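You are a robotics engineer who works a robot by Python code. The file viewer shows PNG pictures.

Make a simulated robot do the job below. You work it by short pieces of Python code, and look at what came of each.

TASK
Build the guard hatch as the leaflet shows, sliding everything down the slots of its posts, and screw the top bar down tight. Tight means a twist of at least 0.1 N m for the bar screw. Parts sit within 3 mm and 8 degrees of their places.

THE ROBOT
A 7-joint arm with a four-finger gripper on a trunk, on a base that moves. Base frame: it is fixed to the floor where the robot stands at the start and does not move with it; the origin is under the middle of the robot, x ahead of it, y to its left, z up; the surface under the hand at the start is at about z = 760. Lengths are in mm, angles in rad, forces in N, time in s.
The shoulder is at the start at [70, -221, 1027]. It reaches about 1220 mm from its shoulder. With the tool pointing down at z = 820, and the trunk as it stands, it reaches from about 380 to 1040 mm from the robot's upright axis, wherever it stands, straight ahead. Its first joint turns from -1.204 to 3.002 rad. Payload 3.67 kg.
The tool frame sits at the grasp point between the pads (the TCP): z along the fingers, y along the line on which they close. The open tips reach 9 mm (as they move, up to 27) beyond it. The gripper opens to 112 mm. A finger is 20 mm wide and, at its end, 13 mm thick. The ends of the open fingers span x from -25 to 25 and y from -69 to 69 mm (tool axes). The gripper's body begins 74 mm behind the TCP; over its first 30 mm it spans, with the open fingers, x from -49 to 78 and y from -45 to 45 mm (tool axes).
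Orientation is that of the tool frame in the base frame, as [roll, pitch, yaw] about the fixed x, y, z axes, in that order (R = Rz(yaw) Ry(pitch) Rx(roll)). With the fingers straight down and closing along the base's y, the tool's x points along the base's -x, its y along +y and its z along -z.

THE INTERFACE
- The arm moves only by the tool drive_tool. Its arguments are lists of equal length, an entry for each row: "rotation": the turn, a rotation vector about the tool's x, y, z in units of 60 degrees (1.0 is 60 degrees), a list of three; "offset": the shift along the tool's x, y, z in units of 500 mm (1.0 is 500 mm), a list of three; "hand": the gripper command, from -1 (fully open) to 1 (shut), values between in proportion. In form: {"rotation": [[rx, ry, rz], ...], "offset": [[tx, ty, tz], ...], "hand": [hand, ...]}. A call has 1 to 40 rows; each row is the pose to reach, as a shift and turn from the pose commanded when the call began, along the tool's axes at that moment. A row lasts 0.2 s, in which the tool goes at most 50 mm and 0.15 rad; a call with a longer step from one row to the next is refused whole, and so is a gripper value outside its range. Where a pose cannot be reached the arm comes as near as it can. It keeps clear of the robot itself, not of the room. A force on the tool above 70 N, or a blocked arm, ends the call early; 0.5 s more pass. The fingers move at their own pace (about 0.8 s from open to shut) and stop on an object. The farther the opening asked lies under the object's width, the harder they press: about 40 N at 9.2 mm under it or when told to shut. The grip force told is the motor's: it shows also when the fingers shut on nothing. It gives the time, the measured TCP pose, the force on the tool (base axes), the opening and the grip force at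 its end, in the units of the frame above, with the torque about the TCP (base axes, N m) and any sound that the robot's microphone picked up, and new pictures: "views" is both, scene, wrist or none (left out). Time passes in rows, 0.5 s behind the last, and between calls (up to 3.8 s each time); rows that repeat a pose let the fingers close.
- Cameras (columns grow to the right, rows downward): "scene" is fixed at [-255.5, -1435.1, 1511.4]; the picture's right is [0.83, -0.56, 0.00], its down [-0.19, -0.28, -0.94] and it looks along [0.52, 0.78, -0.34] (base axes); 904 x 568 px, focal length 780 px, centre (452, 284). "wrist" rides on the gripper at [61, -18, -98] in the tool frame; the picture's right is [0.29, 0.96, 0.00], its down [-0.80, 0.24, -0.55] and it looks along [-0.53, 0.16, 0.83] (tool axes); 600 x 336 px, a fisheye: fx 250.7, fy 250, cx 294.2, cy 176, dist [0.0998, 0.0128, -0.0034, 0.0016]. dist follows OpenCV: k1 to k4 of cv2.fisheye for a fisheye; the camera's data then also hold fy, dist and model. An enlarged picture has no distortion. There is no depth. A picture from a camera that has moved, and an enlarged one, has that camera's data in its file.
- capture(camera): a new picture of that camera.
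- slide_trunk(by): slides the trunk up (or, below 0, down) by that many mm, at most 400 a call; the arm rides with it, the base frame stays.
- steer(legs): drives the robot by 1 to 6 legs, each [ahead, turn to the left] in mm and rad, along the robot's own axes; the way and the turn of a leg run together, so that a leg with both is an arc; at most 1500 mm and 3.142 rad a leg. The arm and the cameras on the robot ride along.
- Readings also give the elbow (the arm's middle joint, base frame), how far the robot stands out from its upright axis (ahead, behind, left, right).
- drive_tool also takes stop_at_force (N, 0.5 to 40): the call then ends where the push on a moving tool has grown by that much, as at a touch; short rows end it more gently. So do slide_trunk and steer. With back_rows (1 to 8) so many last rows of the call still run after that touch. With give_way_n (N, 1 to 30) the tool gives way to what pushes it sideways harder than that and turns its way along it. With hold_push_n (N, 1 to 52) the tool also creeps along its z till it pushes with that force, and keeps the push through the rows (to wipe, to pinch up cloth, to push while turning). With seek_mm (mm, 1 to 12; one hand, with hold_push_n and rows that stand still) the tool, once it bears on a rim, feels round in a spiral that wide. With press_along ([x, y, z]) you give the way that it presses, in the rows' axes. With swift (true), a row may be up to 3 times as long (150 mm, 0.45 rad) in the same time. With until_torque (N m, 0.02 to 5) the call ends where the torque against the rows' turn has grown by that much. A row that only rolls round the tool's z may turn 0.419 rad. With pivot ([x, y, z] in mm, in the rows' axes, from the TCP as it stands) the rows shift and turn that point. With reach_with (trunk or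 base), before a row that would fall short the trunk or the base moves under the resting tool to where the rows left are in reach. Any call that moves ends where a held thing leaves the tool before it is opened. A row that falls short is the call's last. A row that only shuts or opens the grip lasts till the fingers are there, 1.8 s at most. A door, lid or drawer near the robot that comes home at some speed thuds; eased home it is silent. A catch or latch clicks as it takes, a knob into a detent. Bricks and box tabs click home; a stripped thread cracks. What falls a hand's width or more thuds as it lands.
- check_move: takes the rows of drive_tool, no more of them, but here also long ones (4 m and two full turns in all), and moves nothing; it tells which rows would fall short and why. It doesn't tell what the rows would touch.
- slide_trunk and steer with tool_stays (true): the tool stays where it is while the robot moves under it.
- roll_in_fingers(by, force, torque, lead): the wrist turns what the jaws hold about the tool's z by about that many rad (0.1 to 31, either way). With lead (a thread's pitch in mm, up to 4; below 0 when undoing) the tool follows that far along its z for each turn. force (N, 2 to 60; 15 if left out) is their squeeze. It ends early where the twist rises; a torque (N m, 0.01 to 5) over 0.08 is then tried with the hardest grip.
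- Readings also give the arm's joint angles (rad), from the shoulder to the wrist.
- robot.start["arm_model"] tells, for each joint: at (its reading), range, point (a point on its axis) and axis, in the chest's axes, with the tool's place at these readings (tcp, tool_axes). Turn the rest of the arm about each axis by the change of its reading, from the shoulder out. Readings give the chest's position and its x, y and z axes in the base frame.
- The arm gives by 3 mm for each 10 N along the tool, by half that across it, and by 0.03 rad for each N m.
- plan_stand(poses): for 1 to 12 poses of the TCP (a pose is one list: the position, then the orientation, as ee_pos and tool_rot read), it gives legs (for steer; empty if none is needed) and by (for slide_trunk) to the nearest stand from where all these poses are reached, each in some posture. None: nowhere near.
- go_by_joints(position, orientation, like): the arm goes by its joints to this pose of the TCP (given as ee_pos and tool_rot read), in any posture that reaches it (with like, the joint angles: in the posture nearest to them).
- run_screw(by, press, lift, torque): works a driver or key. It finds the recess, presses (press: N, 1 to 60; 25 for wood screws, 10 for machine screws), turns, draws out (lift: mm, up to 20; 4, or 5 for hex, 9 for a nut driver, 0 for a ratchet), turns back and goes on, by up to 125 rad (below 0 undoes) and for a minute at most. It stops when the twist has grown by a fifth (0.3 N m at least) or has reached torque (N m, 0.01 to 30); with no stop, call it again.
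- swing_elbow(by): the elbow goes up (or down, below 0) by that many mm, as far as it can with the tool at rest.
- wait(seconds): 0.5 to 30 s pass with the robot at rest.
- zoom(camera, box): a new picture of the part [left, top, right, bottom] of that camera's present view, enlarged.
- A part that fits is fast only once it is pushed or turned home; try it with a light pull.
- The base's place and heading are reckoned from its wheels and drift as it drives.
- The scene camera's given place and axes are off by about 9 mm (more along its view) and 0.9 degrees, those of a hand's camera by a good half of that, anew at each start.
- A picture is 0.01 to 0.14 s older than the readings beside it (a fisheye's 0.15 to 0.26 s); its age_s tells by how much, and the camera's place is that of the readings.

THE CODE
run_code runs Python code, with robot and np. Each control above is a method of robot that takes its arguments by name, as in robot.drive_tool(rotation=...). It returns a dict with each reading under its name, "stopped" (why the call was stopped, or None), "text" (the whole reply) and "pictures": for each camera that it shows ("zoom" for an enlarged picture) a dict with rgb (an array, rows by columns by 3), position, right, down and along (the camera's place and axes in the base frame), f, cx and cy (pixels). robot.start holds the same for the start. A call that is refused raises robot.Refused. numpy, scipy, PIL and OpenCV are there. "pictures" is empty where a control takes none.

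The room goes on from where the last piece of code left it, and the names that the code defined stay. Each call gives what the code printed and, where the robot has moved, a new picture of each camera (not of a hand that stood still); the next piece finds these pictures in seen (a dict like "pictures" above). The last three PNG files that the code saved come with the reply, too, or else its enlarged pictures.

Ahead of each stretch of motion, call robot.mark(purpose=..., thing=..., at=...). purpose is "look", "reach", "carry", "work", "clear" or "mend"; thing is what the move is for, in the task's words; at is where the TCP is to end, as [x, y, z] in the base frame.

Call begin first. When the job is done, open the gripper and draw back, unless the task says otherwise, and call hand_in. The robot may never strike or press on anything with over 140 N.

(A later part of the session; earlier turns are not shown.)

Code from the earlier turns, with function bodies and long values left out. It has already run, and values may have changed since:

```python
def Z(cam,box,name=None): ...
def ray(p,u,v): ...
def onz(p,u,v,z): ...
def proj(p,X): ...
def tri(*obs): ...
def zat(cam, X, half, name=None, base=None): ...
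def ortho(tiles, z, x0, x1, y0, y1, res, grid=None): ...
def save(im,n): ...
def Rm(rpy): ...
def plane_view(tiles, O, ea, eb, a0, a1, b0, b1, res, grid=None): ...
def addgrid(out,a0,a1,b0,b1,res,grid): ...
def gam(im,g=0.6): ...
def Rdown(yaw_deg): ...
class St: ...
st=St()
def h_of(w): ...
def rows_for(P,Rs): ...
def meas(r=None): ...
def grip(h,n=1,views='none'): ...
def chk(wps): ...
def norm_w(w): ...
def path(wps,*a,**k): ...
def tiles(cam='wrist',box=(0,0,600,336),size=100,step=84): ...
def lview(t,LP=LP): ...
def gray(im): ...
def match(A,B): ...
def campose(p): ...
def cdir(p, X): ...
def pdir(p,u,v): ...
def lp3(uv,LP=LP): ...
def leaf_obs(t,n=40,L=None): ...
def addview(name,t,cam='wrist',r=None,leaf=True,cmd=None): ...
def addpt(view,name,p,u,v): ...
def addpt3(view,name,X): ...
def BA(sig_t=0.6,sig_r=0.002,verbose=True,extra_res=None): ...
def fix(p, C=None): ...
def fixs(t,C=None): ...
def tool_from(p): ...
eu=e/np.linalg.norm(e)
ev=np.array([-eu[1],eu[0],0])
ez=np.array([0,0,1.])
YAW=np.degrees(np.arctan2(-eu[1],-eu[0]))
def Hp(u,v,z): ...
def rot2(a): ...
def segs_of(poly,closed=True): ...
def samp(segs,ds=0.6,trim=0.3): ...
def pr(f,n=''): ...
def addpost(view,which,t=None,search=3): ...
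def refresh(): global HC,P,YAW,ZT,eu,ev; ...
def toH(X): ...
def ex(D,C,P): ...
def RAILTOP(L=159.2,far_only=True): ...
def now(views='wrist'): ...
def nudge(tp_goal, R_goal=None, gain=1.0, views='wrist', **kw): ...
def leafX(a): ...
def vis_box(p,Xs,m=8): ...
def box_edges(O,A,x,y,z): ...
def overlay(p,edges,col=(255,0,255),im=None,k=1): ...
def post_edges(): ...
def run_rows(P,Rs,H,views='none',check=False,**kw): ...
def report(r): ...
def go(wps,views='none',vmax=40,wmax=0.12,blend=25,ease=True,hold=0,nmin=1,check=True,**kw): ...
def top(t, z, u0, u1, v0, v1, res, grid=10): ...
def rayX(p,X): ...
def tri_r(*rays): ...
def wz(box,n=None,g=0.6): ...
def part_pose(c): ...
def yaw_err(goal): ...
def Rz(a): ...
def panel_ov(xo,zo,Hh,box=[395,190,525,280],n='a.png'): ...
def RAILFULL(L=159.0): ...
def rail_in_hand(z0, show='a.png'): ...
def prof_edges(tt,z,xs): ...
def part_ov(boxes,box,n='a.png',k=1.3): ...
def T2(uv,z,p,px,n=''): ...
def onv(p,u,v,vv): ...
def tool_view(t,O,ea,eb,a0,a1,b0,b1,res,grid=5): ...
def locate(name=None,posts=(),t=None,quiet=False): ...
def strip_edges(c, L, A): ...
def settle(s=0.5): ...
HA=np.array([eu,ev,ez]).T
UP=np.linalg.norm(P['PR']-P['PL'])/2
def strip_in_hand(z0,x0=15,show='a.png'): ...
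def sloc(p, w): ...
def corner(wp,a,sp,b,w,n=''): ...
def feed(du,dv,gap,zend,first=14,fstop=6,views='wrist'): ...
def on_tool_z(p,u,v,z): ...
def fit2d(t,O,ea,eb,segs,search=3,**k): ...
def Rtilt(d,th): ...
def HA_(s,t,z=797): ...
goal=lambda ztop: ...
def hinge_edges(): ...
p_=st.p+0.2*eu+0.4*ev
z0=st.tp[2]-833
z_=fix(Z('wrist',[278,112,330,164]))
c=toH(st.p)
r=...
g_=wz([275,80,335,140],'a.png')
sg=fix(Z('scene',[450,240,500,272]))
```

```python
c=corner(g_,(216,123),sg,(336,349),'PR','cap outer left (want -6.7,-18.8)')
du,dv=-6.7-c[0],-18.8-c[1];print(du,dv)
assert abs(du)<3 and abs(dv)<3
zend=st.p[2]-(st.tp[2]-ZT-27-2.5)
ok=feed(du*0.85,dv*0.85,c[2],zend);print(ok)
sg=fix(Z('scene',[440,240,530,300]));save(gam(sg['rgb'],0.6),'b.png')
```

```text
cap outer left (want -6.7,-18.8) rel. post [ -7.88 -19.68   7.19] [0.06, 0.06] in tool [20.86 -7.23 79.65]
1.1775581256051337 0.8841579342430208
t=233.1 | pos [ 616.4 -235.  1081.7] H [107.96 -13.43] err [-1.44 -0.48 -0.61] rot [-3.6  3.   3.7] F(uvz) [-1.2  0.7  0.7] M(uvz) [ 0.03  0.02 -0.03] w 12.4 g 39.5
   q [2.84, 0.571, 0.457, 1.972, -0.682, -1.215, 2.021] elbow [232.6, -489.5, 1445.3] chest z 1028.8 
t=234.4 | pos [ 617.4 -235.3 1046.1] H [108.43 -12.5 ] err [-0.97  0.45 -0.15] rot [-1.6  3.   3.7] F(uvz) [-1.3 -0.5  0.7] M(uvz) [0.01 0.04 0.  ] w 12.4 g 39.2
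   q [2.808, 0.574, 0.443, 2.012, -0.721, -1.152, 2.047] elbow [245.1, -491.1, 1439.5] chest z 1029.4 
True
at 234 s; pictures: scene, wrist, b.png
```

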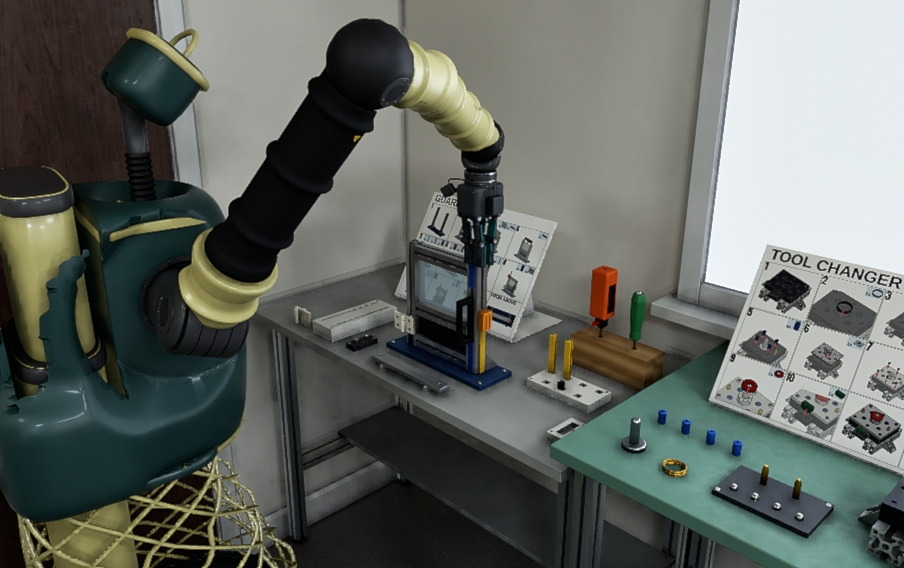

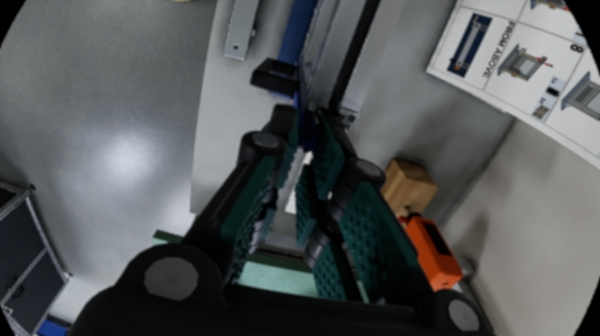

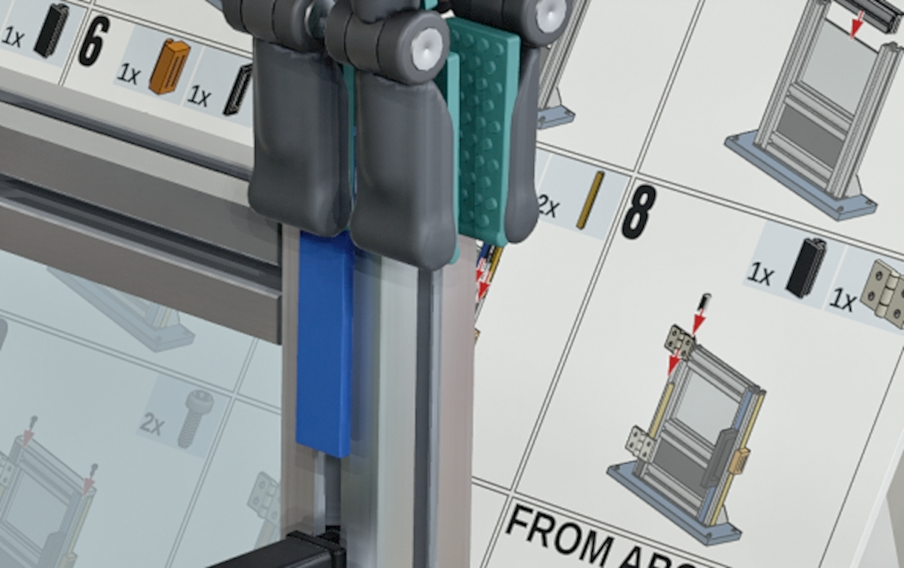

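```python
robot.mark(purpose='clear',thing='blue strip',at=(st.p+20*ez).tolist())
r=grip(h_of(26),2)
robot.mark(purpose='reach',thing='yellow strip',at=Hp(274.6,101.7,873).tolist())
r=go([st.p+22*ez,Hp(220,65,1045),Hp(274.8,100.6,970),Hp(274.8,100.6,905),Hp(274.8,100.6,875)],vmax=36)
r=grip(1.0,2,views='wrist');now()
z0=st.tp[2]-864;print('expected',st.tR.T@(Hp(259.5,101.7,864)-st.tp))
z_=fix(Z('wrist',[278,112,330,164]));save(gam(tool_view([z_],(0,0,z0),(1,0,0),(0,1,0),0,34,-10,10,0.04,2),0.55),'c.png')
sg=fix(Z('scene',[440,245,530,305]));save(gam(sg['rgb'],0.6),'b.png')
```

```text
t=235.2 | pos [ 617.2 -235.6 1045.3] H [108.69 -12.75] err [-0.71  0.2  -0.95] rot [-1.6  3.   3.7] F(uvz) [-0.4  0.3  0.1] M(uvz) [ 0.02  0.02 -0.01] w 26.4 g 0.0
   q [2.808, 0.576, 0.442, 2.012, -0.721, -1.152, 2.046] elbow [245.1, -491.1, 1439.5] chest z 1029.3 
t=238.1 | pos [ 758.7 -378.7  874.6] H [274.3  101.59] err [-0.5   0.99 -0.4 ] rot [-3.6  3.   3.7] F(uvz) [ 0.8 -0.1  0. ] M(uvz) [ 0.   -0.03  0.02] w 26.4 g 0.1
   q [2.449, 0.654, 0.346, 1.719, -0.881, -1.018, 1.82] elbow [364.4, -528.7, 1327.5] chest z 1029.4 
t=238.8 | pos [ 758.3 -379.1  873.8] H [274.62 101.12] err [-0.18  0.52 -1.2 ] rot [-3.6  3.   3.7] F(uvz) [ 0.  -0.2  0.2] M(uvz) [-0.03  0.01  0.02] w 12.7 g 39.9
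   q [2.449, 0.654, 0.346, 1.717, -0.881, -1.018, 1.82] elbow [366.5, -528.0, 1329.4] chest z 1029.3 
tool(H) [275.89 102.36 873.06] err vs cmd (uvz) [ 1.09  1.76 -1.94] rot err uvz mrad [-3.24  2.57  3.91]
expected [16.37 -0.57  9.1 ]
at 239 s; pictures: scene, wrist, c.png, b.png
```

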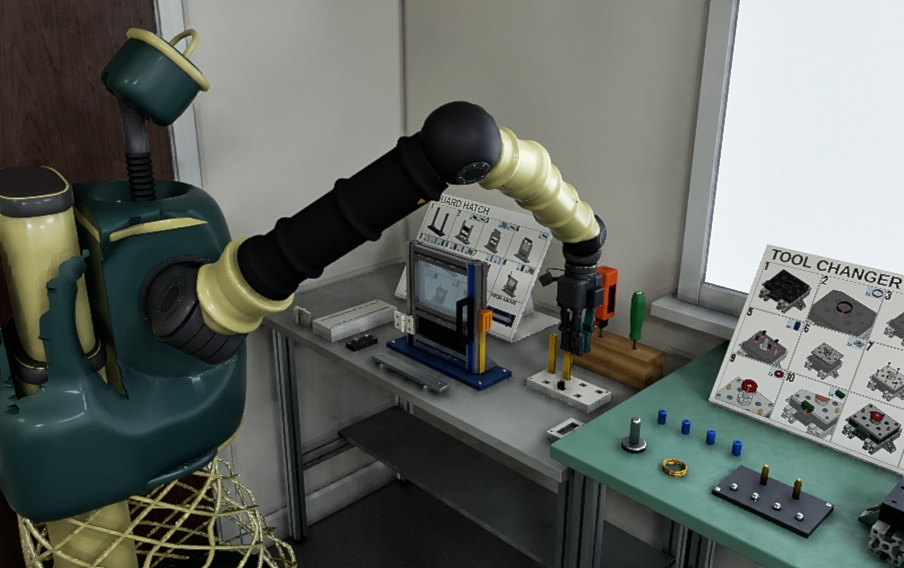

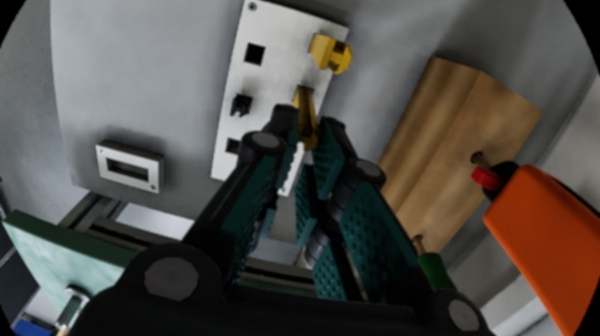

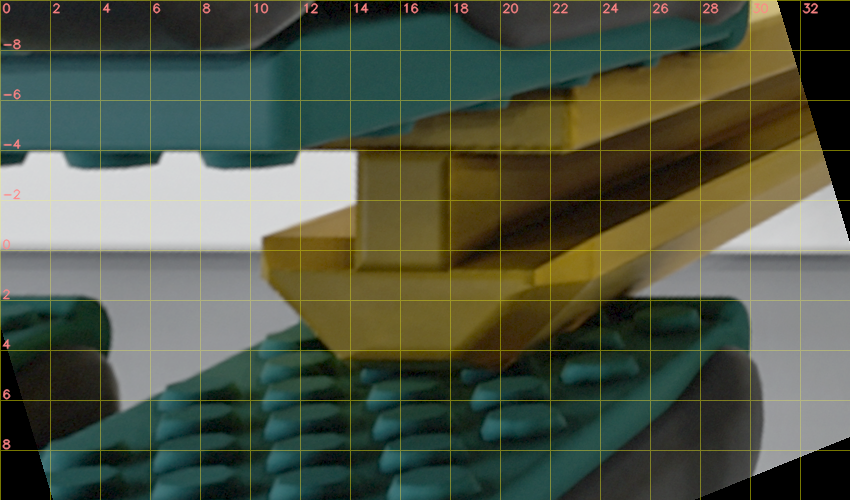

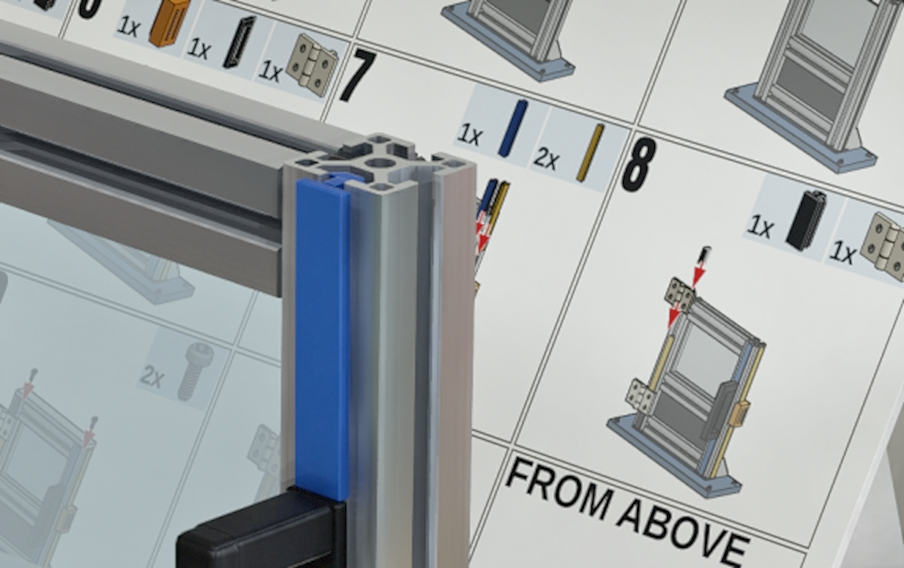

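```python
robot.mark(purpose='carry',thing='yellow strip',at=Hp(UP+12.8,15,1044).tolist())
r=go([st.p+24*ez],vmax=10,stop_at_force=12)
assert r['stopped'] is None
c=toH(st.p)
r=go([Hp(c[0],c[1],1000),(Hp(215,70,1135),Rdown(YAW+40)),(Hp(UP+14,15,1165),Rdown(YAW+90)),Hp(107.2,15,1156),Hp(107.2,15,1134)],views='wrist',hold=2)
t=locate('W26',posts=('PR','PL'))
g_=wz([275,65,335,125],'a.png')
sg=fix(Z('scene',[455,240,505,272]));save(gam(sg['rgb'],0.9),'b.png')
```

```text
t=240.2 | pos [ 757.3 -379.4  897.8] H [274.74 100.08] err [-0.06 -0.52 -1.2 ] rot [-1.6  3.   3.7] F(uvz) [-0.5  0.1  0.1] M(uvz) [-0.02  0.   -0.01] w 12.7 g 39.6
   q [2.478, 0.651, 0.344, 1.712, -0.859, -1.047, 1.806] elbow [355.8, -525.5, 1338.6] chest z 1029.3 
t=244.7 | pos [ 644.3 -229.  1132.7] H [106.92  15.09] err [-0.28  0.09 -1.3 ] rot [ 1.  -2.6 -2.9] F(uvz) [-0.1  0.2 -0.4] M(uvz) [-0.02  0.01  0.01] w 12.7 g 39.7
   q [2.655, 0.723, 0.798, 1.854, -0.845, -1.475, 0.607] elbow [284.0, -545.5, 1376.9] chest z 1029.2 
leaflet matches 266 rms px [0.43 0.46]
PR d [-1.   -0.76] ang 0.10 s 1.0017 q 0.65 [ 627.89 -218.49 1014.84]
PL d [-2.23 -1.02] ang 0.01 s 1.0035 q 0.85 [ 594.85  -30.73 1014.9 ]
vision tool(H) [ 106.64   14.94 1132.15] | camdata [ 105.94   15.41 1133.24] | ee [ 106.92   15.09 1132.7 ] | cmd [ 107.2   15.  1134. ] | rot vs cmd [ 0.92 -1.92 -1.17] rot corr [-0.5  -1.15  0.84] rms 0.42
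at 245 s; pictures: scene, wrist, a.png, b.png
```

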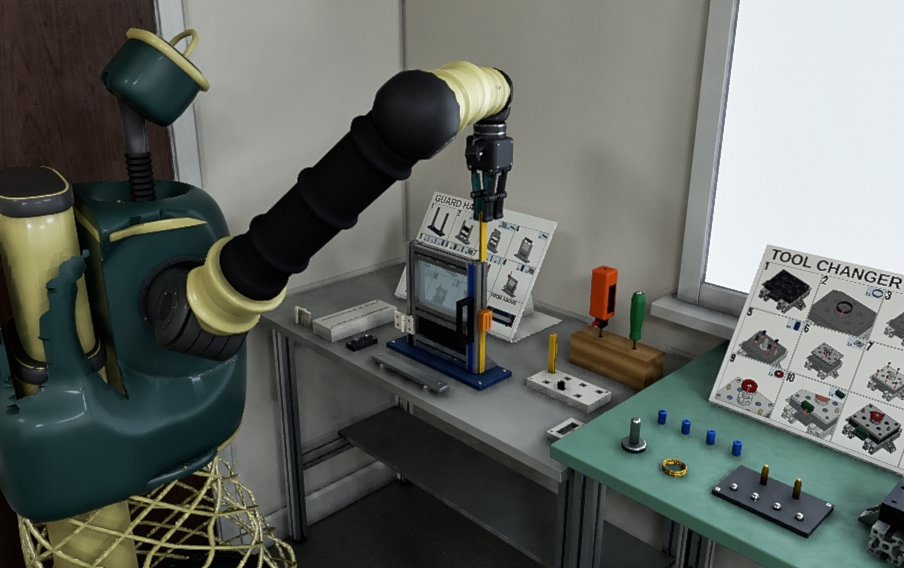

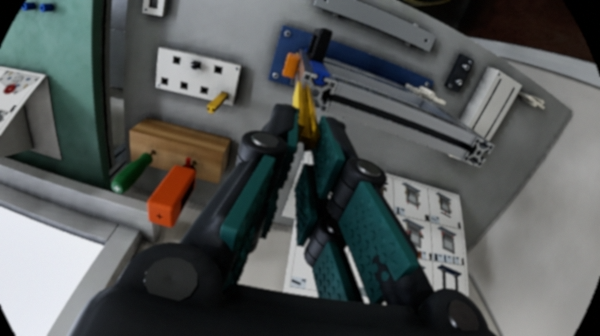

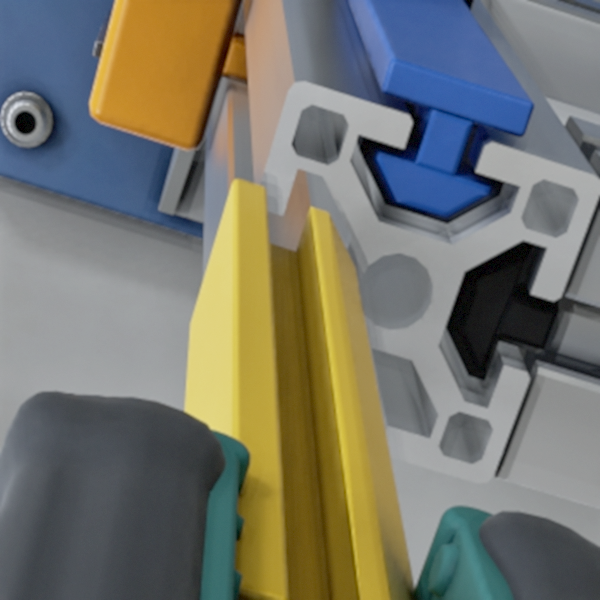

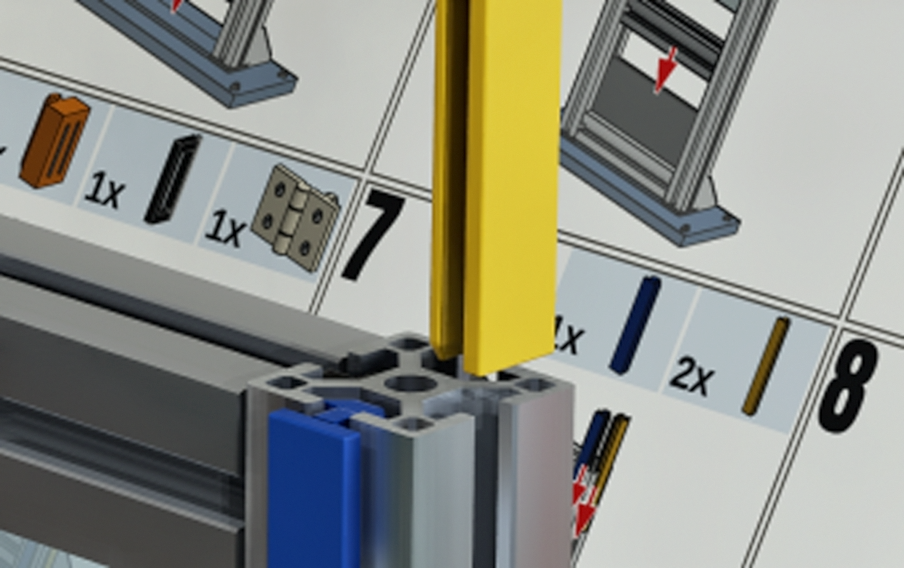

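```python
c=corner(g_,(233,179),sg,(479,375),'PR','cap outer front (want 18.8,-6.7)')
c2=corner(g_,(265,187),sg,(465,371),'PR','cap inner front (want 15.8,-6.7)')
du,dv=(18.8-c[0]+15.8-c2[0])/2,-6.7-(c[1]+c2[1])/2;print(du,dv)
assert abs(du)<3 and abs(dv)<3
zend=st.p[2]-(st.tp[2]-ZT-27-2.5)
ok=feed(du*0.85,dv*0.85,c[2],zend);print(ok)
sg=fix(Z('scene',[440,240,550,320]));save(gam(sg['rgb'],0.7),'b.png')
```

```text
cap outer front (want 18.8,-6.7) rel. post [18.04 -6.44  7.  ] [0.18, 0.18] in tool [ 21.47  -5.91 110.27]
cap inner front (want 15.8,-6.7) rel. post [15.28 -6.41  6.83] [0.41, 0.41] in tool [ 21.45  -3.16 110.44]
0.64027018303047 -0.27391296877457894
t=246.9 | pos [ 644.6 -228.7 1112.6] H [106.68  15.43] err [-1.07  0.67 -0.4 ] rot [ 3.  -2.6 -3. ] F(uvz) [0.2 0.9 0. ] M(uvz) [ 0.03 -0.04  0.01] w 12.7 g 39.9
   q [2.644, 0.726, 0.78, 1.878, -0.86, -1.442, 0.614] elbow [288.0, -549.4, 1373.3] chest z 1029.2 
t=248.6 | pos [ 643.  -228.1 1045.5] H [105.81  13.96] err [-1.94 -0.8  -0.72] rot [ 1.  -3.6 -3. ] F(uvz) [ 0.4 -0.1  0.1] M(uvz) [ 0.03 -0.05 -0.01] w 12.3 g 39.5
   q [2.588, 0.744, 0.75, 1.953, -0.932, -1.346, 0.656] elbow [302.7, -552.5, 1352.9] chest z 1028.5 
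True
at 249 s; pictures: scene, wrist, b.png
```

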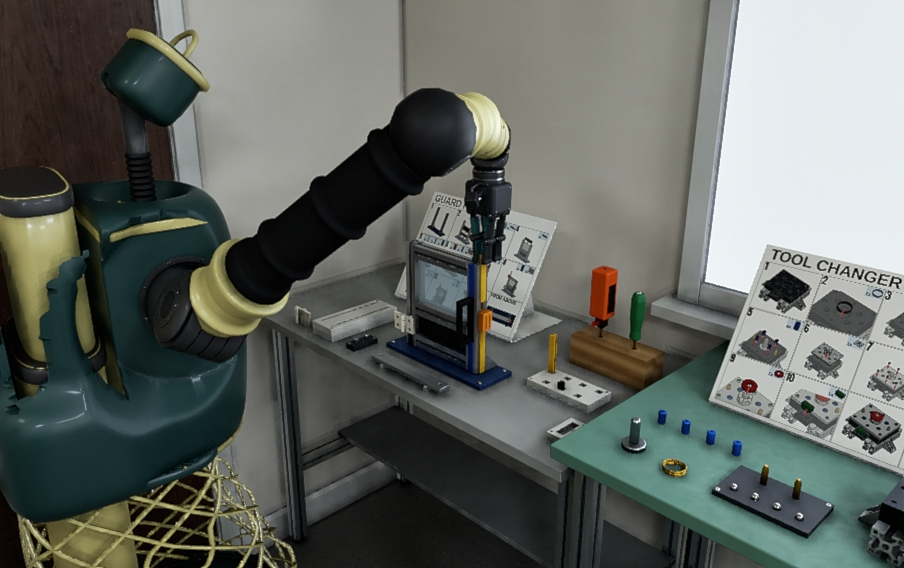

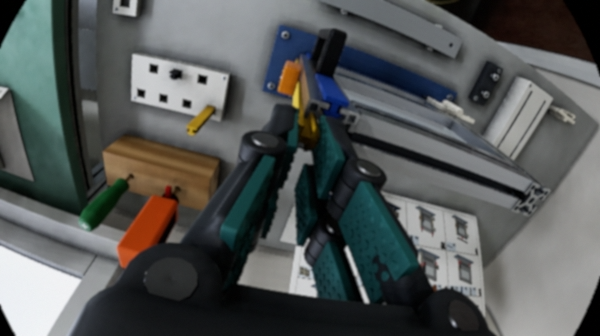

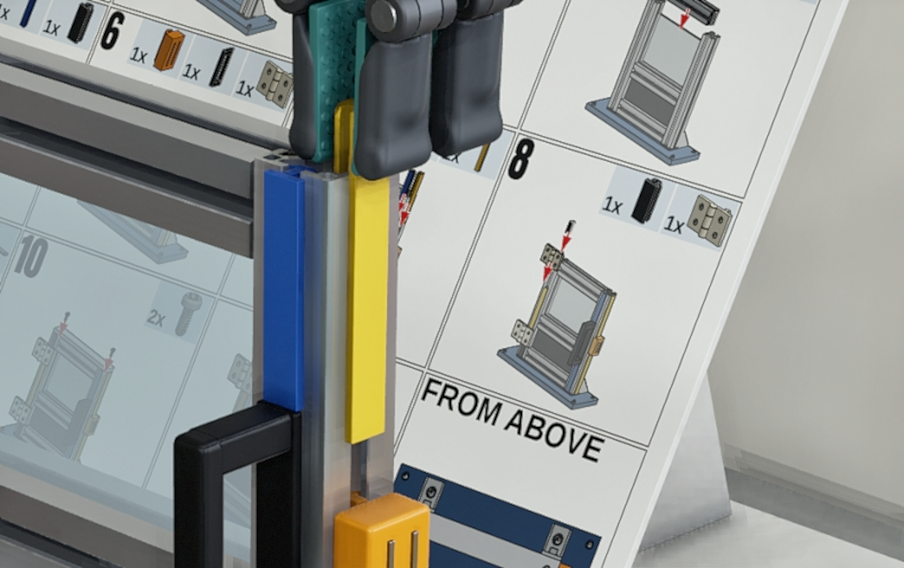

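```python
robot.mark(purpose='clear',thing='yellow strip',at=(st.p+20*ez).tolist())
r=grip(h_of(26),2)
robot.mark(purpose='reach',thing='yellow strip',at=Hp(234.6,101.7,873).tolist())
r=go([st.p+22*ez,(Hp(200,75,1055),Rdown(YAW+30)),(Hp(234.8,100.6,975),Rdown(YAW)),Hp(234.8,100.6,905),Hp(234.8,100.6,875)],vmax=36)
r=grip(1.0,2,views='wrist');now()
z0=st.tp[2]-864;print('expected',st.tR.T@(Hp(219.5,101.7,864)-st.tp))
z_=fix(Z('wrist',[278,112,330,164]));save(gam(tool_view([z_],(0,0,z0),(1,0,0),(0,1,0),0,34,-10,10,0.04,2),0.55),'c.png')
assert 11<r['width']<14
robot.mark(purpose='carry',thing='yellow strip',at=Hp(-UP+15,-12.7,1045).tolist())
r=go([st.p+24*ez],vmax=10,stop_at_force=12)
assert r['stopped'] is None
c=toH(st.p)
r=go([Hp(c[0],c[1],1010),Hp(170,70,1150),Hp(-65,-10,1168),Hp(-80.8,-12.9,1156),Hp(-80.8,-12.9,1134)],views='wrist',hold=2)
t=locate('W27',posts=('PL',))
g_=wz([275,65,335,125],'a.png')
sg=fix(Z('scene',[390,220,440,252]));save(gam(sg['rgb'],0.9),'b.png')
```

```text
t=249.4 | pos [ 643.1 -228.5 1045.4] H [106.22  13.99] err [-1.53 -0.77 -0.82] rot [ 1.  -2.6 -2.9] F(uvz) [-0.   0.  -0.2] M(uvz) [-0.03 -0.    0.  ] w 26.4 g 0.1
   q [2.588, 0.745, 0.75, 1.953, -0.932, -1.344, 0.656] elbow [301.4, -556.0, 1356.5] chest z 1028.5 
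t=253.6 | pos [ 750.2 -339.   876. ] H [233.72 100.15] err [-1.08 -0.45  1.  ] rot [2.6 1.  2.7] F(uvz) [ 0.4 -0.2  0.2] M(uvz) [-0.02  0.    0.  ] w 26.4 g 0.0
   q [2.45, 0.611, 0.363, 1.761, -0.873, -0.986, 1.887] elbow [372.2, -507.6, 1339.4] chest z 1029.2 
t=254.6 | pos [ 750.4 -338.5  876.1] H [233.27 100.43] err [-1.53 -0.17  1.1 ] rot [2.6 1.  2.7] F(uvz) [ 0.1 -0.1  0.1] M(uvz) [ 0.03 -0.02 -0.02] w 12.4 g 40.1
   q [2.45, 0.609, 0.361, 1.761, -0.873, -0.986, 1.887] elbow [373.9, -506.9, 1343.7] chest z 1029.2 
tool(H) [234.34 102.   873.08] err vs cmd (uvz) [-0.46  1.4  -1.92] rot err uvz mrad [1.24 0.22 0.64]
expected [14.83 -0.31  9.09]
t=256.1 | pos [ 752.  -337.7  899.1] H [232.76 102.15] err [-2.04  1.55  0.1 ] rot [2.6 1.  2.7] F(uvz) [ 0.1  0.3 -0.2] M(uvz) [-0.01  0.01 -0.02] w 12.4 g 39.8
   q [2.482, 0.606, 0.363, 1.754, -0.85, -1.016, 1.873] elbow [362.6, -510.0, 1350.1] chest z 1029.2 
t=259.9 | pos [ 583.9  -48.7 1132.8] H [-81.16 -12.9 ] err [-0.36  0.   -1.2 ] rot [2.6 1.  2.7] F(uvz) [-0.2 -0.1 -0.4] M(uvz) [-0.03 -0.01 -0.01] w 12.4 g 39.6
   q [2.798, 0.361, 0.728, 1.923, -0.527, -1.23, 2.241] elbow [262.0, -384.9, 1485.6] chest z 1029.0 
leaflet matches 1683 rms px [0.34 0.39]
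PL d [-1.16 -0.83] ang 0.02 s 0.9950 q 0.76 [ 594.84  -31.82 1014.9 ]
vision tool(H) [ -78.99  -12.2  1133.41] | camdata [ -80.2   -11.13 1133.06] | ee [ -81.16  -12.9  1132.8 ] | cmd [ -80.8  -12.9 1134. ] | rot vs cmd [2.12 2.88 1.79] rot corr [1.8  0.97 1.37] rms 0.42
at 260 s; pictures: scene, wrist, c.png, a.png, b.png
```

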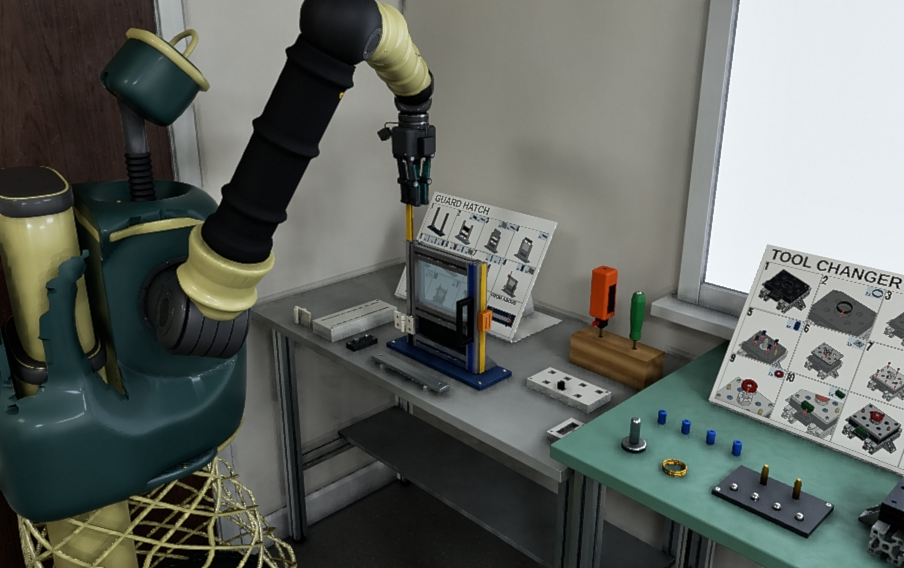

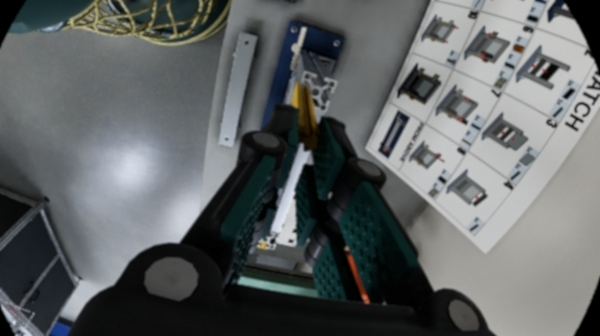

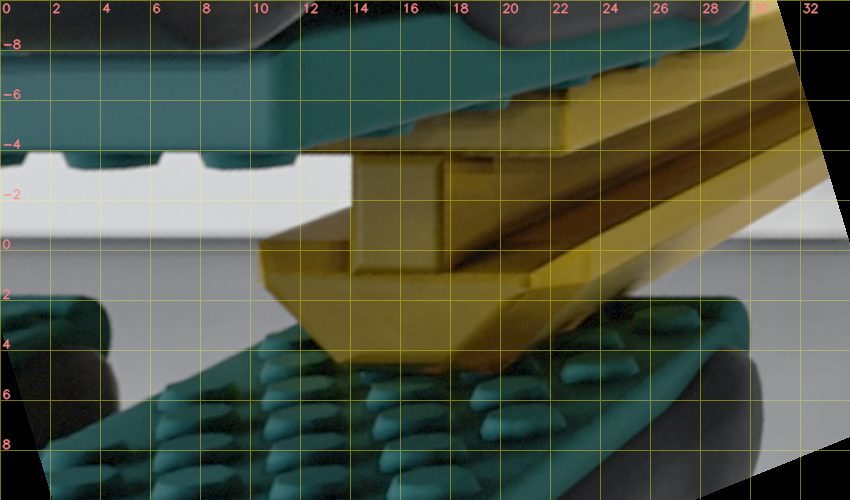

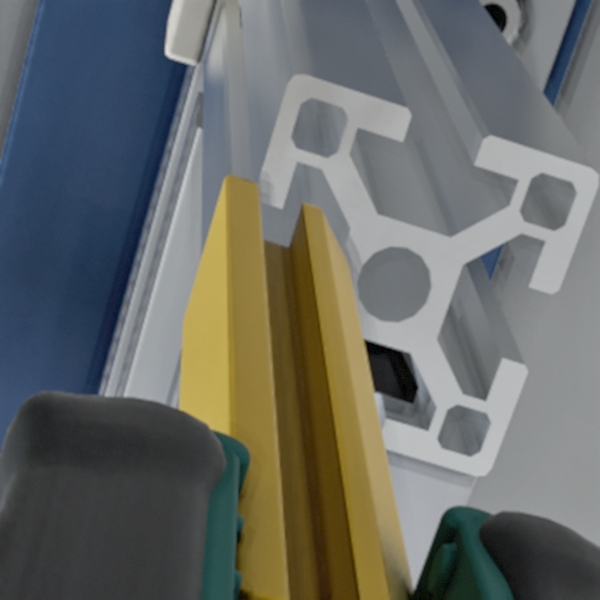

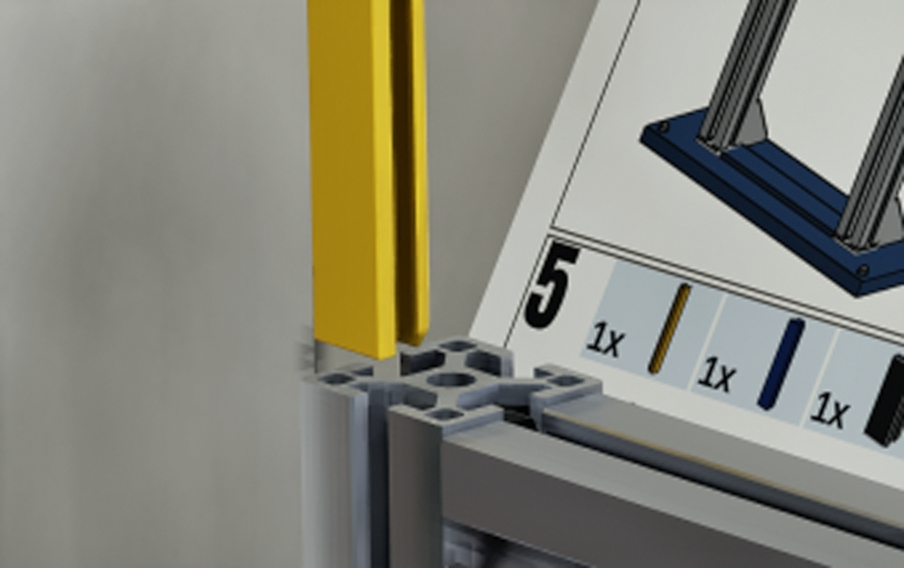

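```python
c=corner(g_,(225,176),sg,(315,338),'PL','cap outer left (want -6.7,-18.8)')
du,dv=-6.7-c[0],-18.75-c[1];print(du,dv)
assert abs(du)<3 and abs(dv)<3
zend=st.p[2]-(st.tp[2]-ZT-27-2.5)
ok=feed(du*0.85,dv*0.85,c[2],zend);print(ok)
sg=fix(Z('scene',[370,225,490,345]));save(gam(sg['rgb'],0.7),'b.png')
```

```text
cap outer left (want -6.7,-18.8) rel. post [ -6.31 -18.6    8.52] [0.05, 0.05] in tool [ 21.71  -6.59 110.08]
-0.39388935731782926 -0.15069428467124624
t=262.0 | pos [ 582.7  -48.  1111.6] H [-82.06 -13.96] err [-0.92 -0.93  0.12] rot [ 2.6 -1.   2.7] F(uvz) [ 1.  -0.4  0.8] M(uvz) [ 0.04 -0.08  0.01] w 12.4 g 39.9
   q [2.782, 0.358, 0.717, 1.953, -0.545, -1.189, 2.255] elbow [272.9, -382.6, 1486.9] chest z 1029.4 
t=263.7 | pos [ 584.5  -47.7 1044.3] H [-82.04 -12.13] err [-0.9   0.9  -0.66] rot [2.6 3.  2.7] F(uvz) [-0.7 -0.7  0. ] M(uvz) [-0.01  0.06  0.01] w 12.4 g 39.9
   q [2.733, 0.337, 0.677, 2.028, -0.59, -1.056, 2.283] elbow [292.1, -370.1, 1473.5] chest z 1029.2 
True
at 264 s; pictures: scene, wrist, b.png
```

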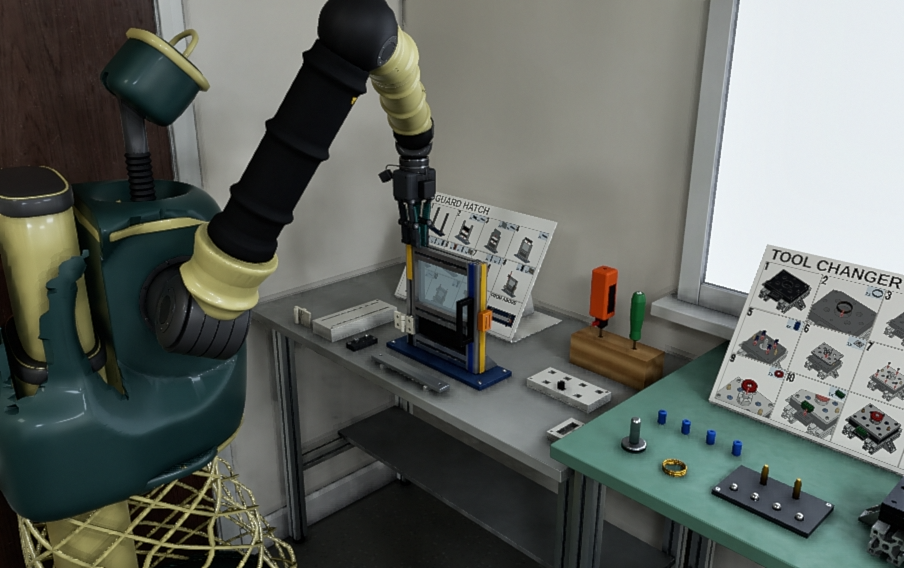

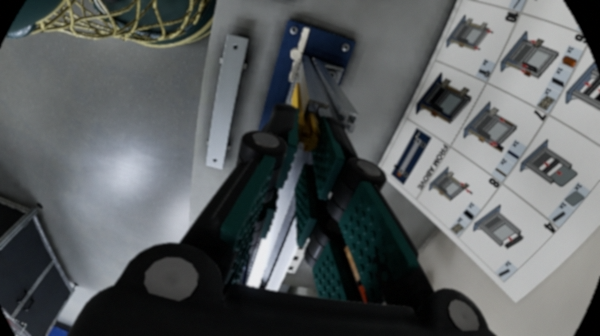

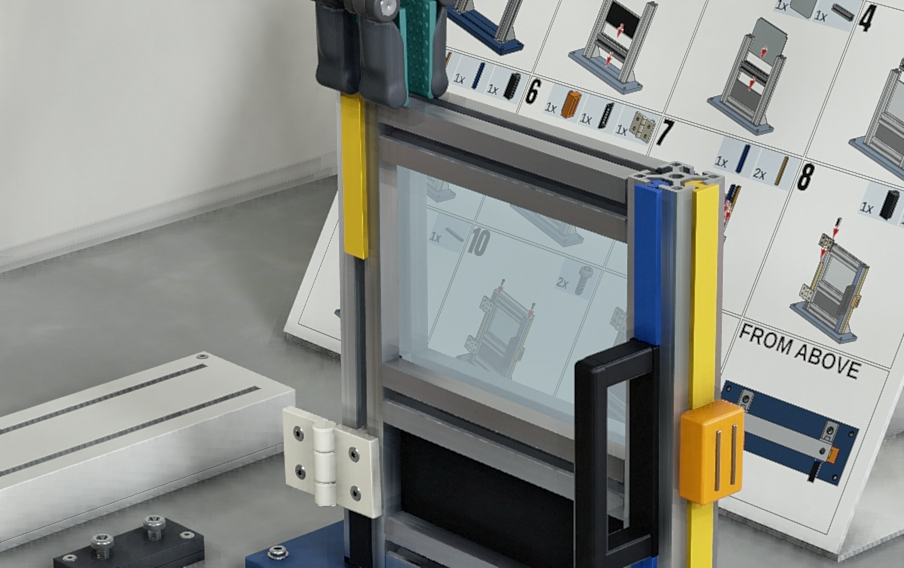

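```python
import inspect
print(toH(st.p), st.last['text'] if 'text' in st.last else st.last.keys())
```

```text
[ -81.13  -13.03 1044.96] clock: 263.7
ee_pos: [584.5, -47.7, 1044.3]
tool_rot: [3.139, -0.003, 1.749]
ft_force: [-0.8, 0.6, 0.0]
moment: [0.06, 0.02, 0.01]
width: 12.4
grasp_force: 39.9
joint angles: [2.733, 0.337, 0.677, 2.028, -0.59, -1.056, 2.283]
elbow: [292.1, -370.1, 1473.5]
joints allow a turn about the tool's z of: [1.222, -5.76]
trunk travel left (down, up): [-477.0, 363.0]
robot x, y, heading: [2.1, -2.2, -0.002]
stands out: [650.0, 280.0, 300.0, 462.0]
chest position: [0.3, 0.1, 1029.2]
chest axes: [[1.0, 0.0, -0.0001], [0.0, 1.0, 0.0003], [0.0001, -0.0003, 1.0]]
at 264 s; pictures: none, as the robot has not moved
```

```python
robot.mark(purpose='clear',thing='yellow strip in left post front slot',at=list(st.p+25*ez))
r=grip(h_of(26),2)
r=go([st.p+25*ez],vmax=25,hold=2,views='both')
print(r['text'])
sp=Z('scene',[370,215,470,345],'a.png')
```

```text
t=264.5 | pos [ 583.1  -48.  1044.5] H [-81.99 -13.56] err [-0.85 -0.53 -0.46] rot [2.6 3.  2.7] F(uvz) [-0.1 -0.3  0.3] M(uvz) [-0.    0.03  0.01] w 26.5 g 0.1
   q [2.733, 0.337, 0.677, 2.03, -0.59, -1.056, 2.283] elbow [292.1, -370.1, 1473.5] chest z 1029.2 
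t=265.3 | pos [ 584.5  -48.  1068.7] H [-81.74 -12.18] err [-0.61  0.84 -1.26] rot [0.6 3.  2.7] F(uvz) [-0.   0.1  0.7] M(uvz) [-0.01  0.02  0.03] w 26.5 g 0.0
   q [2.749, 0.351, 0.696, 2.002, -0.576, -1.108, 2.274] elbow [283.8, -376.5, 1474.2] chest z 1028.4 
clock: 265.3
ee_pos: [584.5, -48.0, 1068.7]
tool_rot: [3.141, -0.003, 1.749]
ft_force: [-0.3, 0.9, -0.1]
mean force: [0.13, 0.07, 0.72]
moment: [0.02, 0.01, 0.03]
width: 26.5
grasp_force: 0.0
joint angles: [2.749, 0.351, 0.696, 2.002, -0.576, -1.108, 2.274]
elbow: [283.8, -376.5, 1474.2]
joints allow a turn about the tool's z of: [1.222, -5.76]
trunk travel left (down, up): [-477.0, 363.0]
robot x, y, heading: [2.1, -2.2, -0.002]
stands out: [650.0, 280.0, 300.0, 468.0]
chest position: [0.8, -0.4, 1028.4]
chest axes: [[1.0, 0.0001, -0.0006], [-0.0001, 1.0, 0.0002], [0.0006, -0.0002, 1.0]]
at 265 s; pictures: scene, wrist, a.png
```

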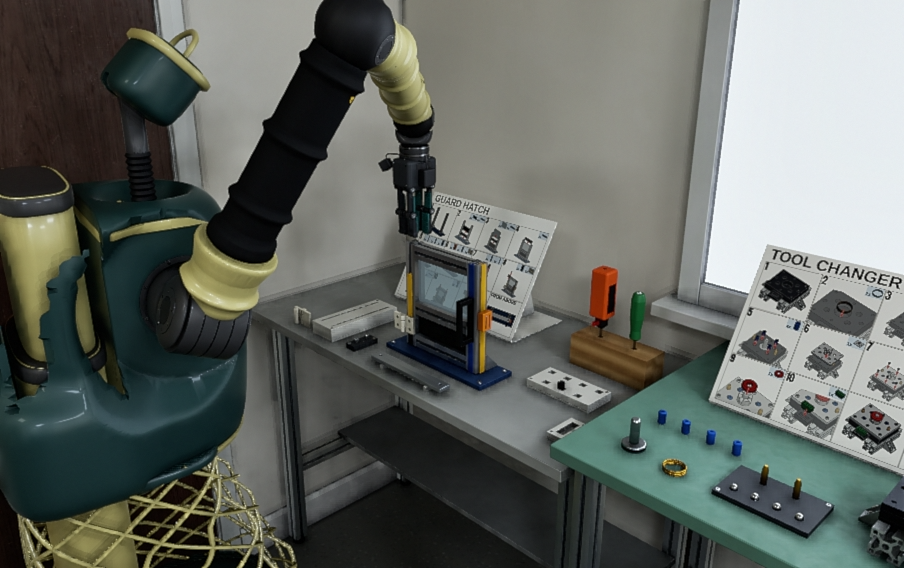

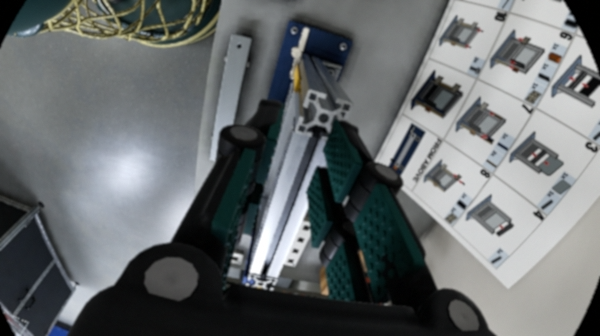

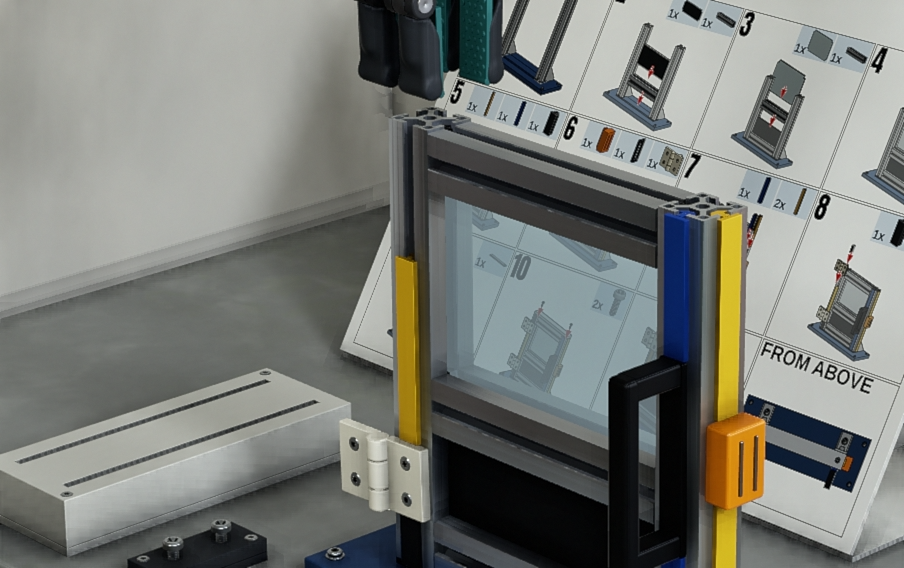

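```python
t=locate('L8',posts=('PL',))
a=Z('wrist',[420,0,600,150]);b=Z('wrist',[400,130,560,280])
save(gam(a['rgb'],0.8),'a.png');save(gam(b['rgb'],0.8),'b.png')
c=Z('scene',[280,295,330,335],'c.png')
```

```text
leaflet matches 1582 rms px [0.36 0.41]
PL d [0.01 0.  ] ang 0.00 s 0.9989 q 0.81 [ 595.65  -32.61 1012.  ]
vision tool(H) [ -79.63  -13.05 1069.37] | camdata [ -79.98  -11.61 1066.84] | ee [ -81.74  -12.18 1068.7 ] | cmd [ -81.13  -13.03 1069.96] | rot vs cmd [2.22 4.28 2.02] rot corr [ 0.63 -0.05  0.02] rms 0.37
at 265 s; pictures: a.png, b.png, c.png
```

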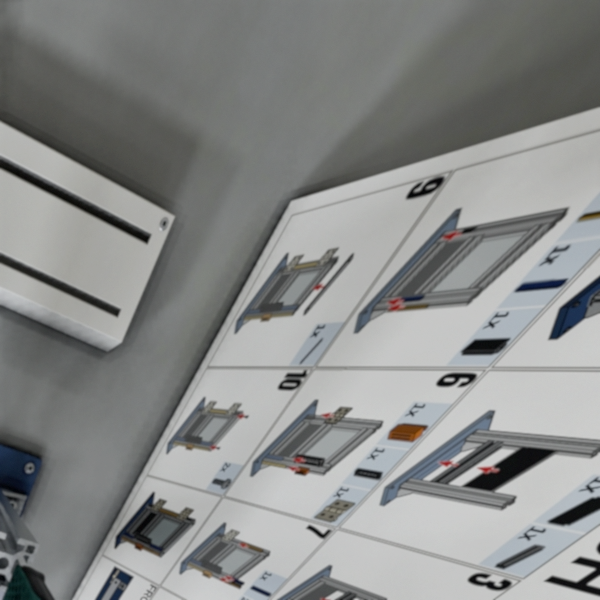

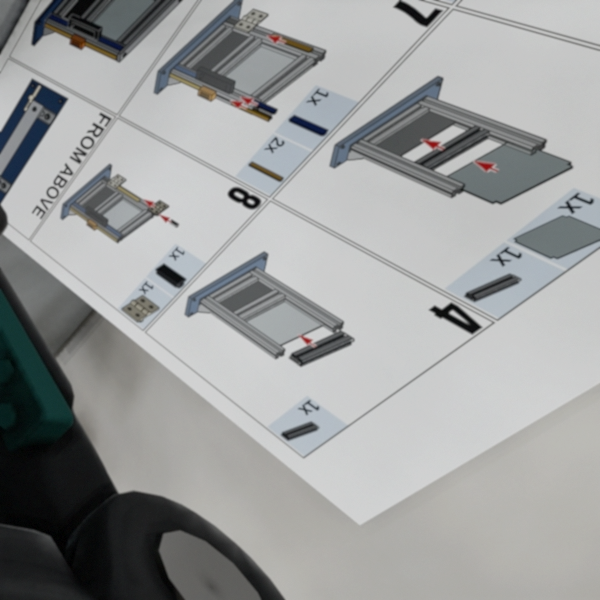

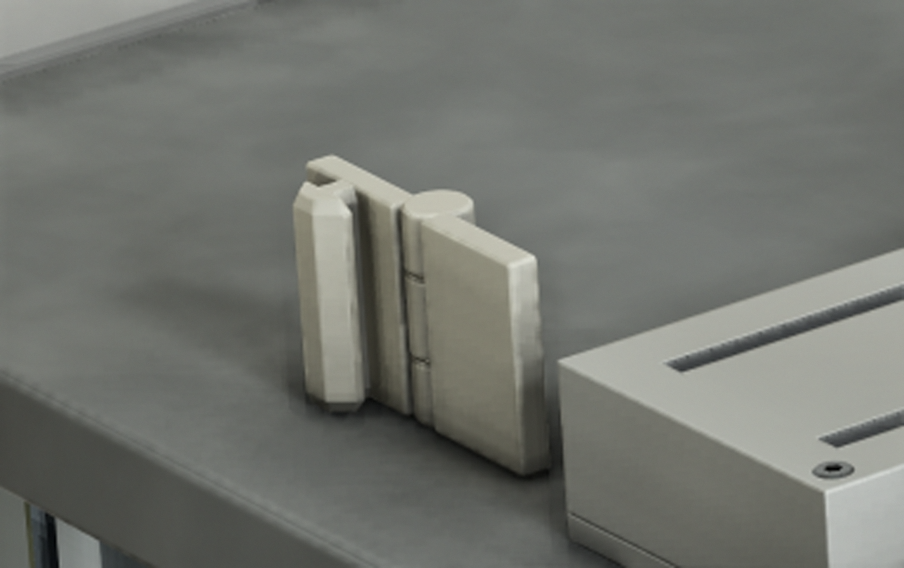

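```python
RB=Rdown(YAW+179)
pB=Hp(-424.6,-111.0,837)
chk([(Hp(-130,-30,1075),Rdown(YAW+30)),(Hp(-280,-80,1010),Rdown(YAW+100)),(Hp(-420,-110,900),Rdown(YAW+170)),(pB,RB),(pB-27*ez,RB),(pB+60*ez,RB),(Hp(-280,-80,1040),Rdown(YAW+90)),(Hp(-80,-14,1075),Rdown(YAW))])
```

```text
every row is in reach
(wps, *a, **k)
at 265 s; pictures: scene, wrist
```

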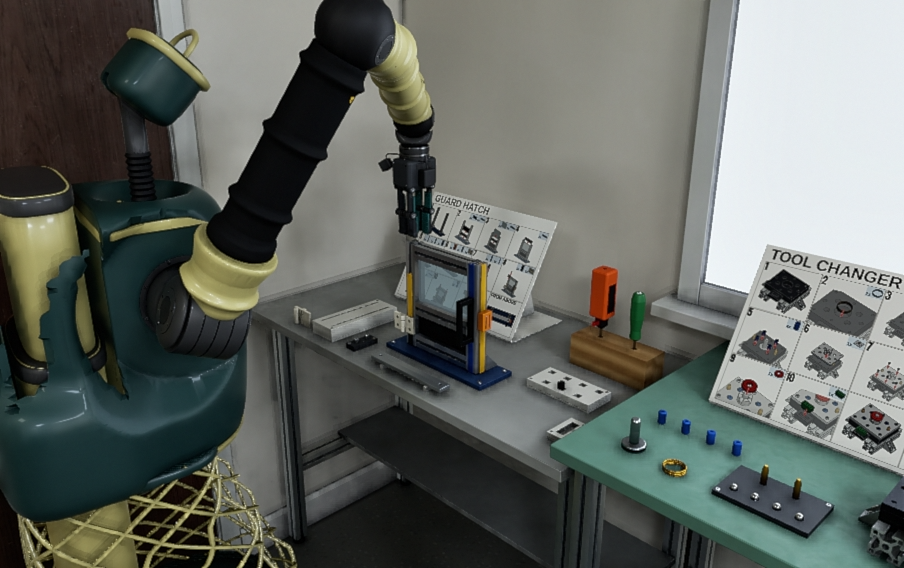

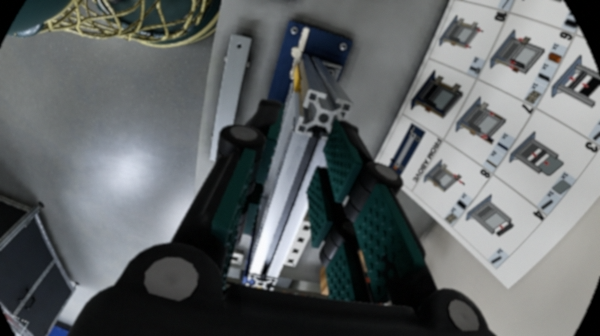

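```python
barT1=fixs(tiles(box=(180,20,280,190)),st.C) if isinstance(fixs([],st.C),list) else None
robot.mark(purpose='reach',thing='upper hinge',at=list(pB))
h30=h_of(31)
r=go([(Hp(-150,-35,1072),Rdown(YAW+35),h30),(Hp(-290,-82,1010),Rdown(YAW+105),h30),(Hp(-424.6,-111,890),Rdown(YAW+172),h30),(pB,RB,h30)],vmax=40,wmax=0.14,blend=40,hold=2,views='both')
now()
st.C=campose(fix(st.last['pictures']['wrist']))
p=wz([230,40,380,190],'a.png')
```

```text
t=270.7 | pos [427.5 273.7 836.3] H [-425.92 -110.59] err [-1.32  0.41 -0.7 ] rot [-0.4  1.  -1.3] F(uvz) [-0.   0.7 -0.6] M(uvz) [ 0.01 -0.03  0.  ] w 31.3 g 0.1
   q [2.049, -0.068, 1.285, 1.981, -1.218, -1.115, 0.166] elbow [533.5, -147.7, 1258.3] chest z 1028.8 
tool(H) [-424.94 -111.29  835.77] err vs cmd (uvz) [-0.34 -0.29 -1.23] rot err uvz mrad [-0.66 -0.25 -0.52]
at 271 s; pictures: scene, wrist, a.png
```

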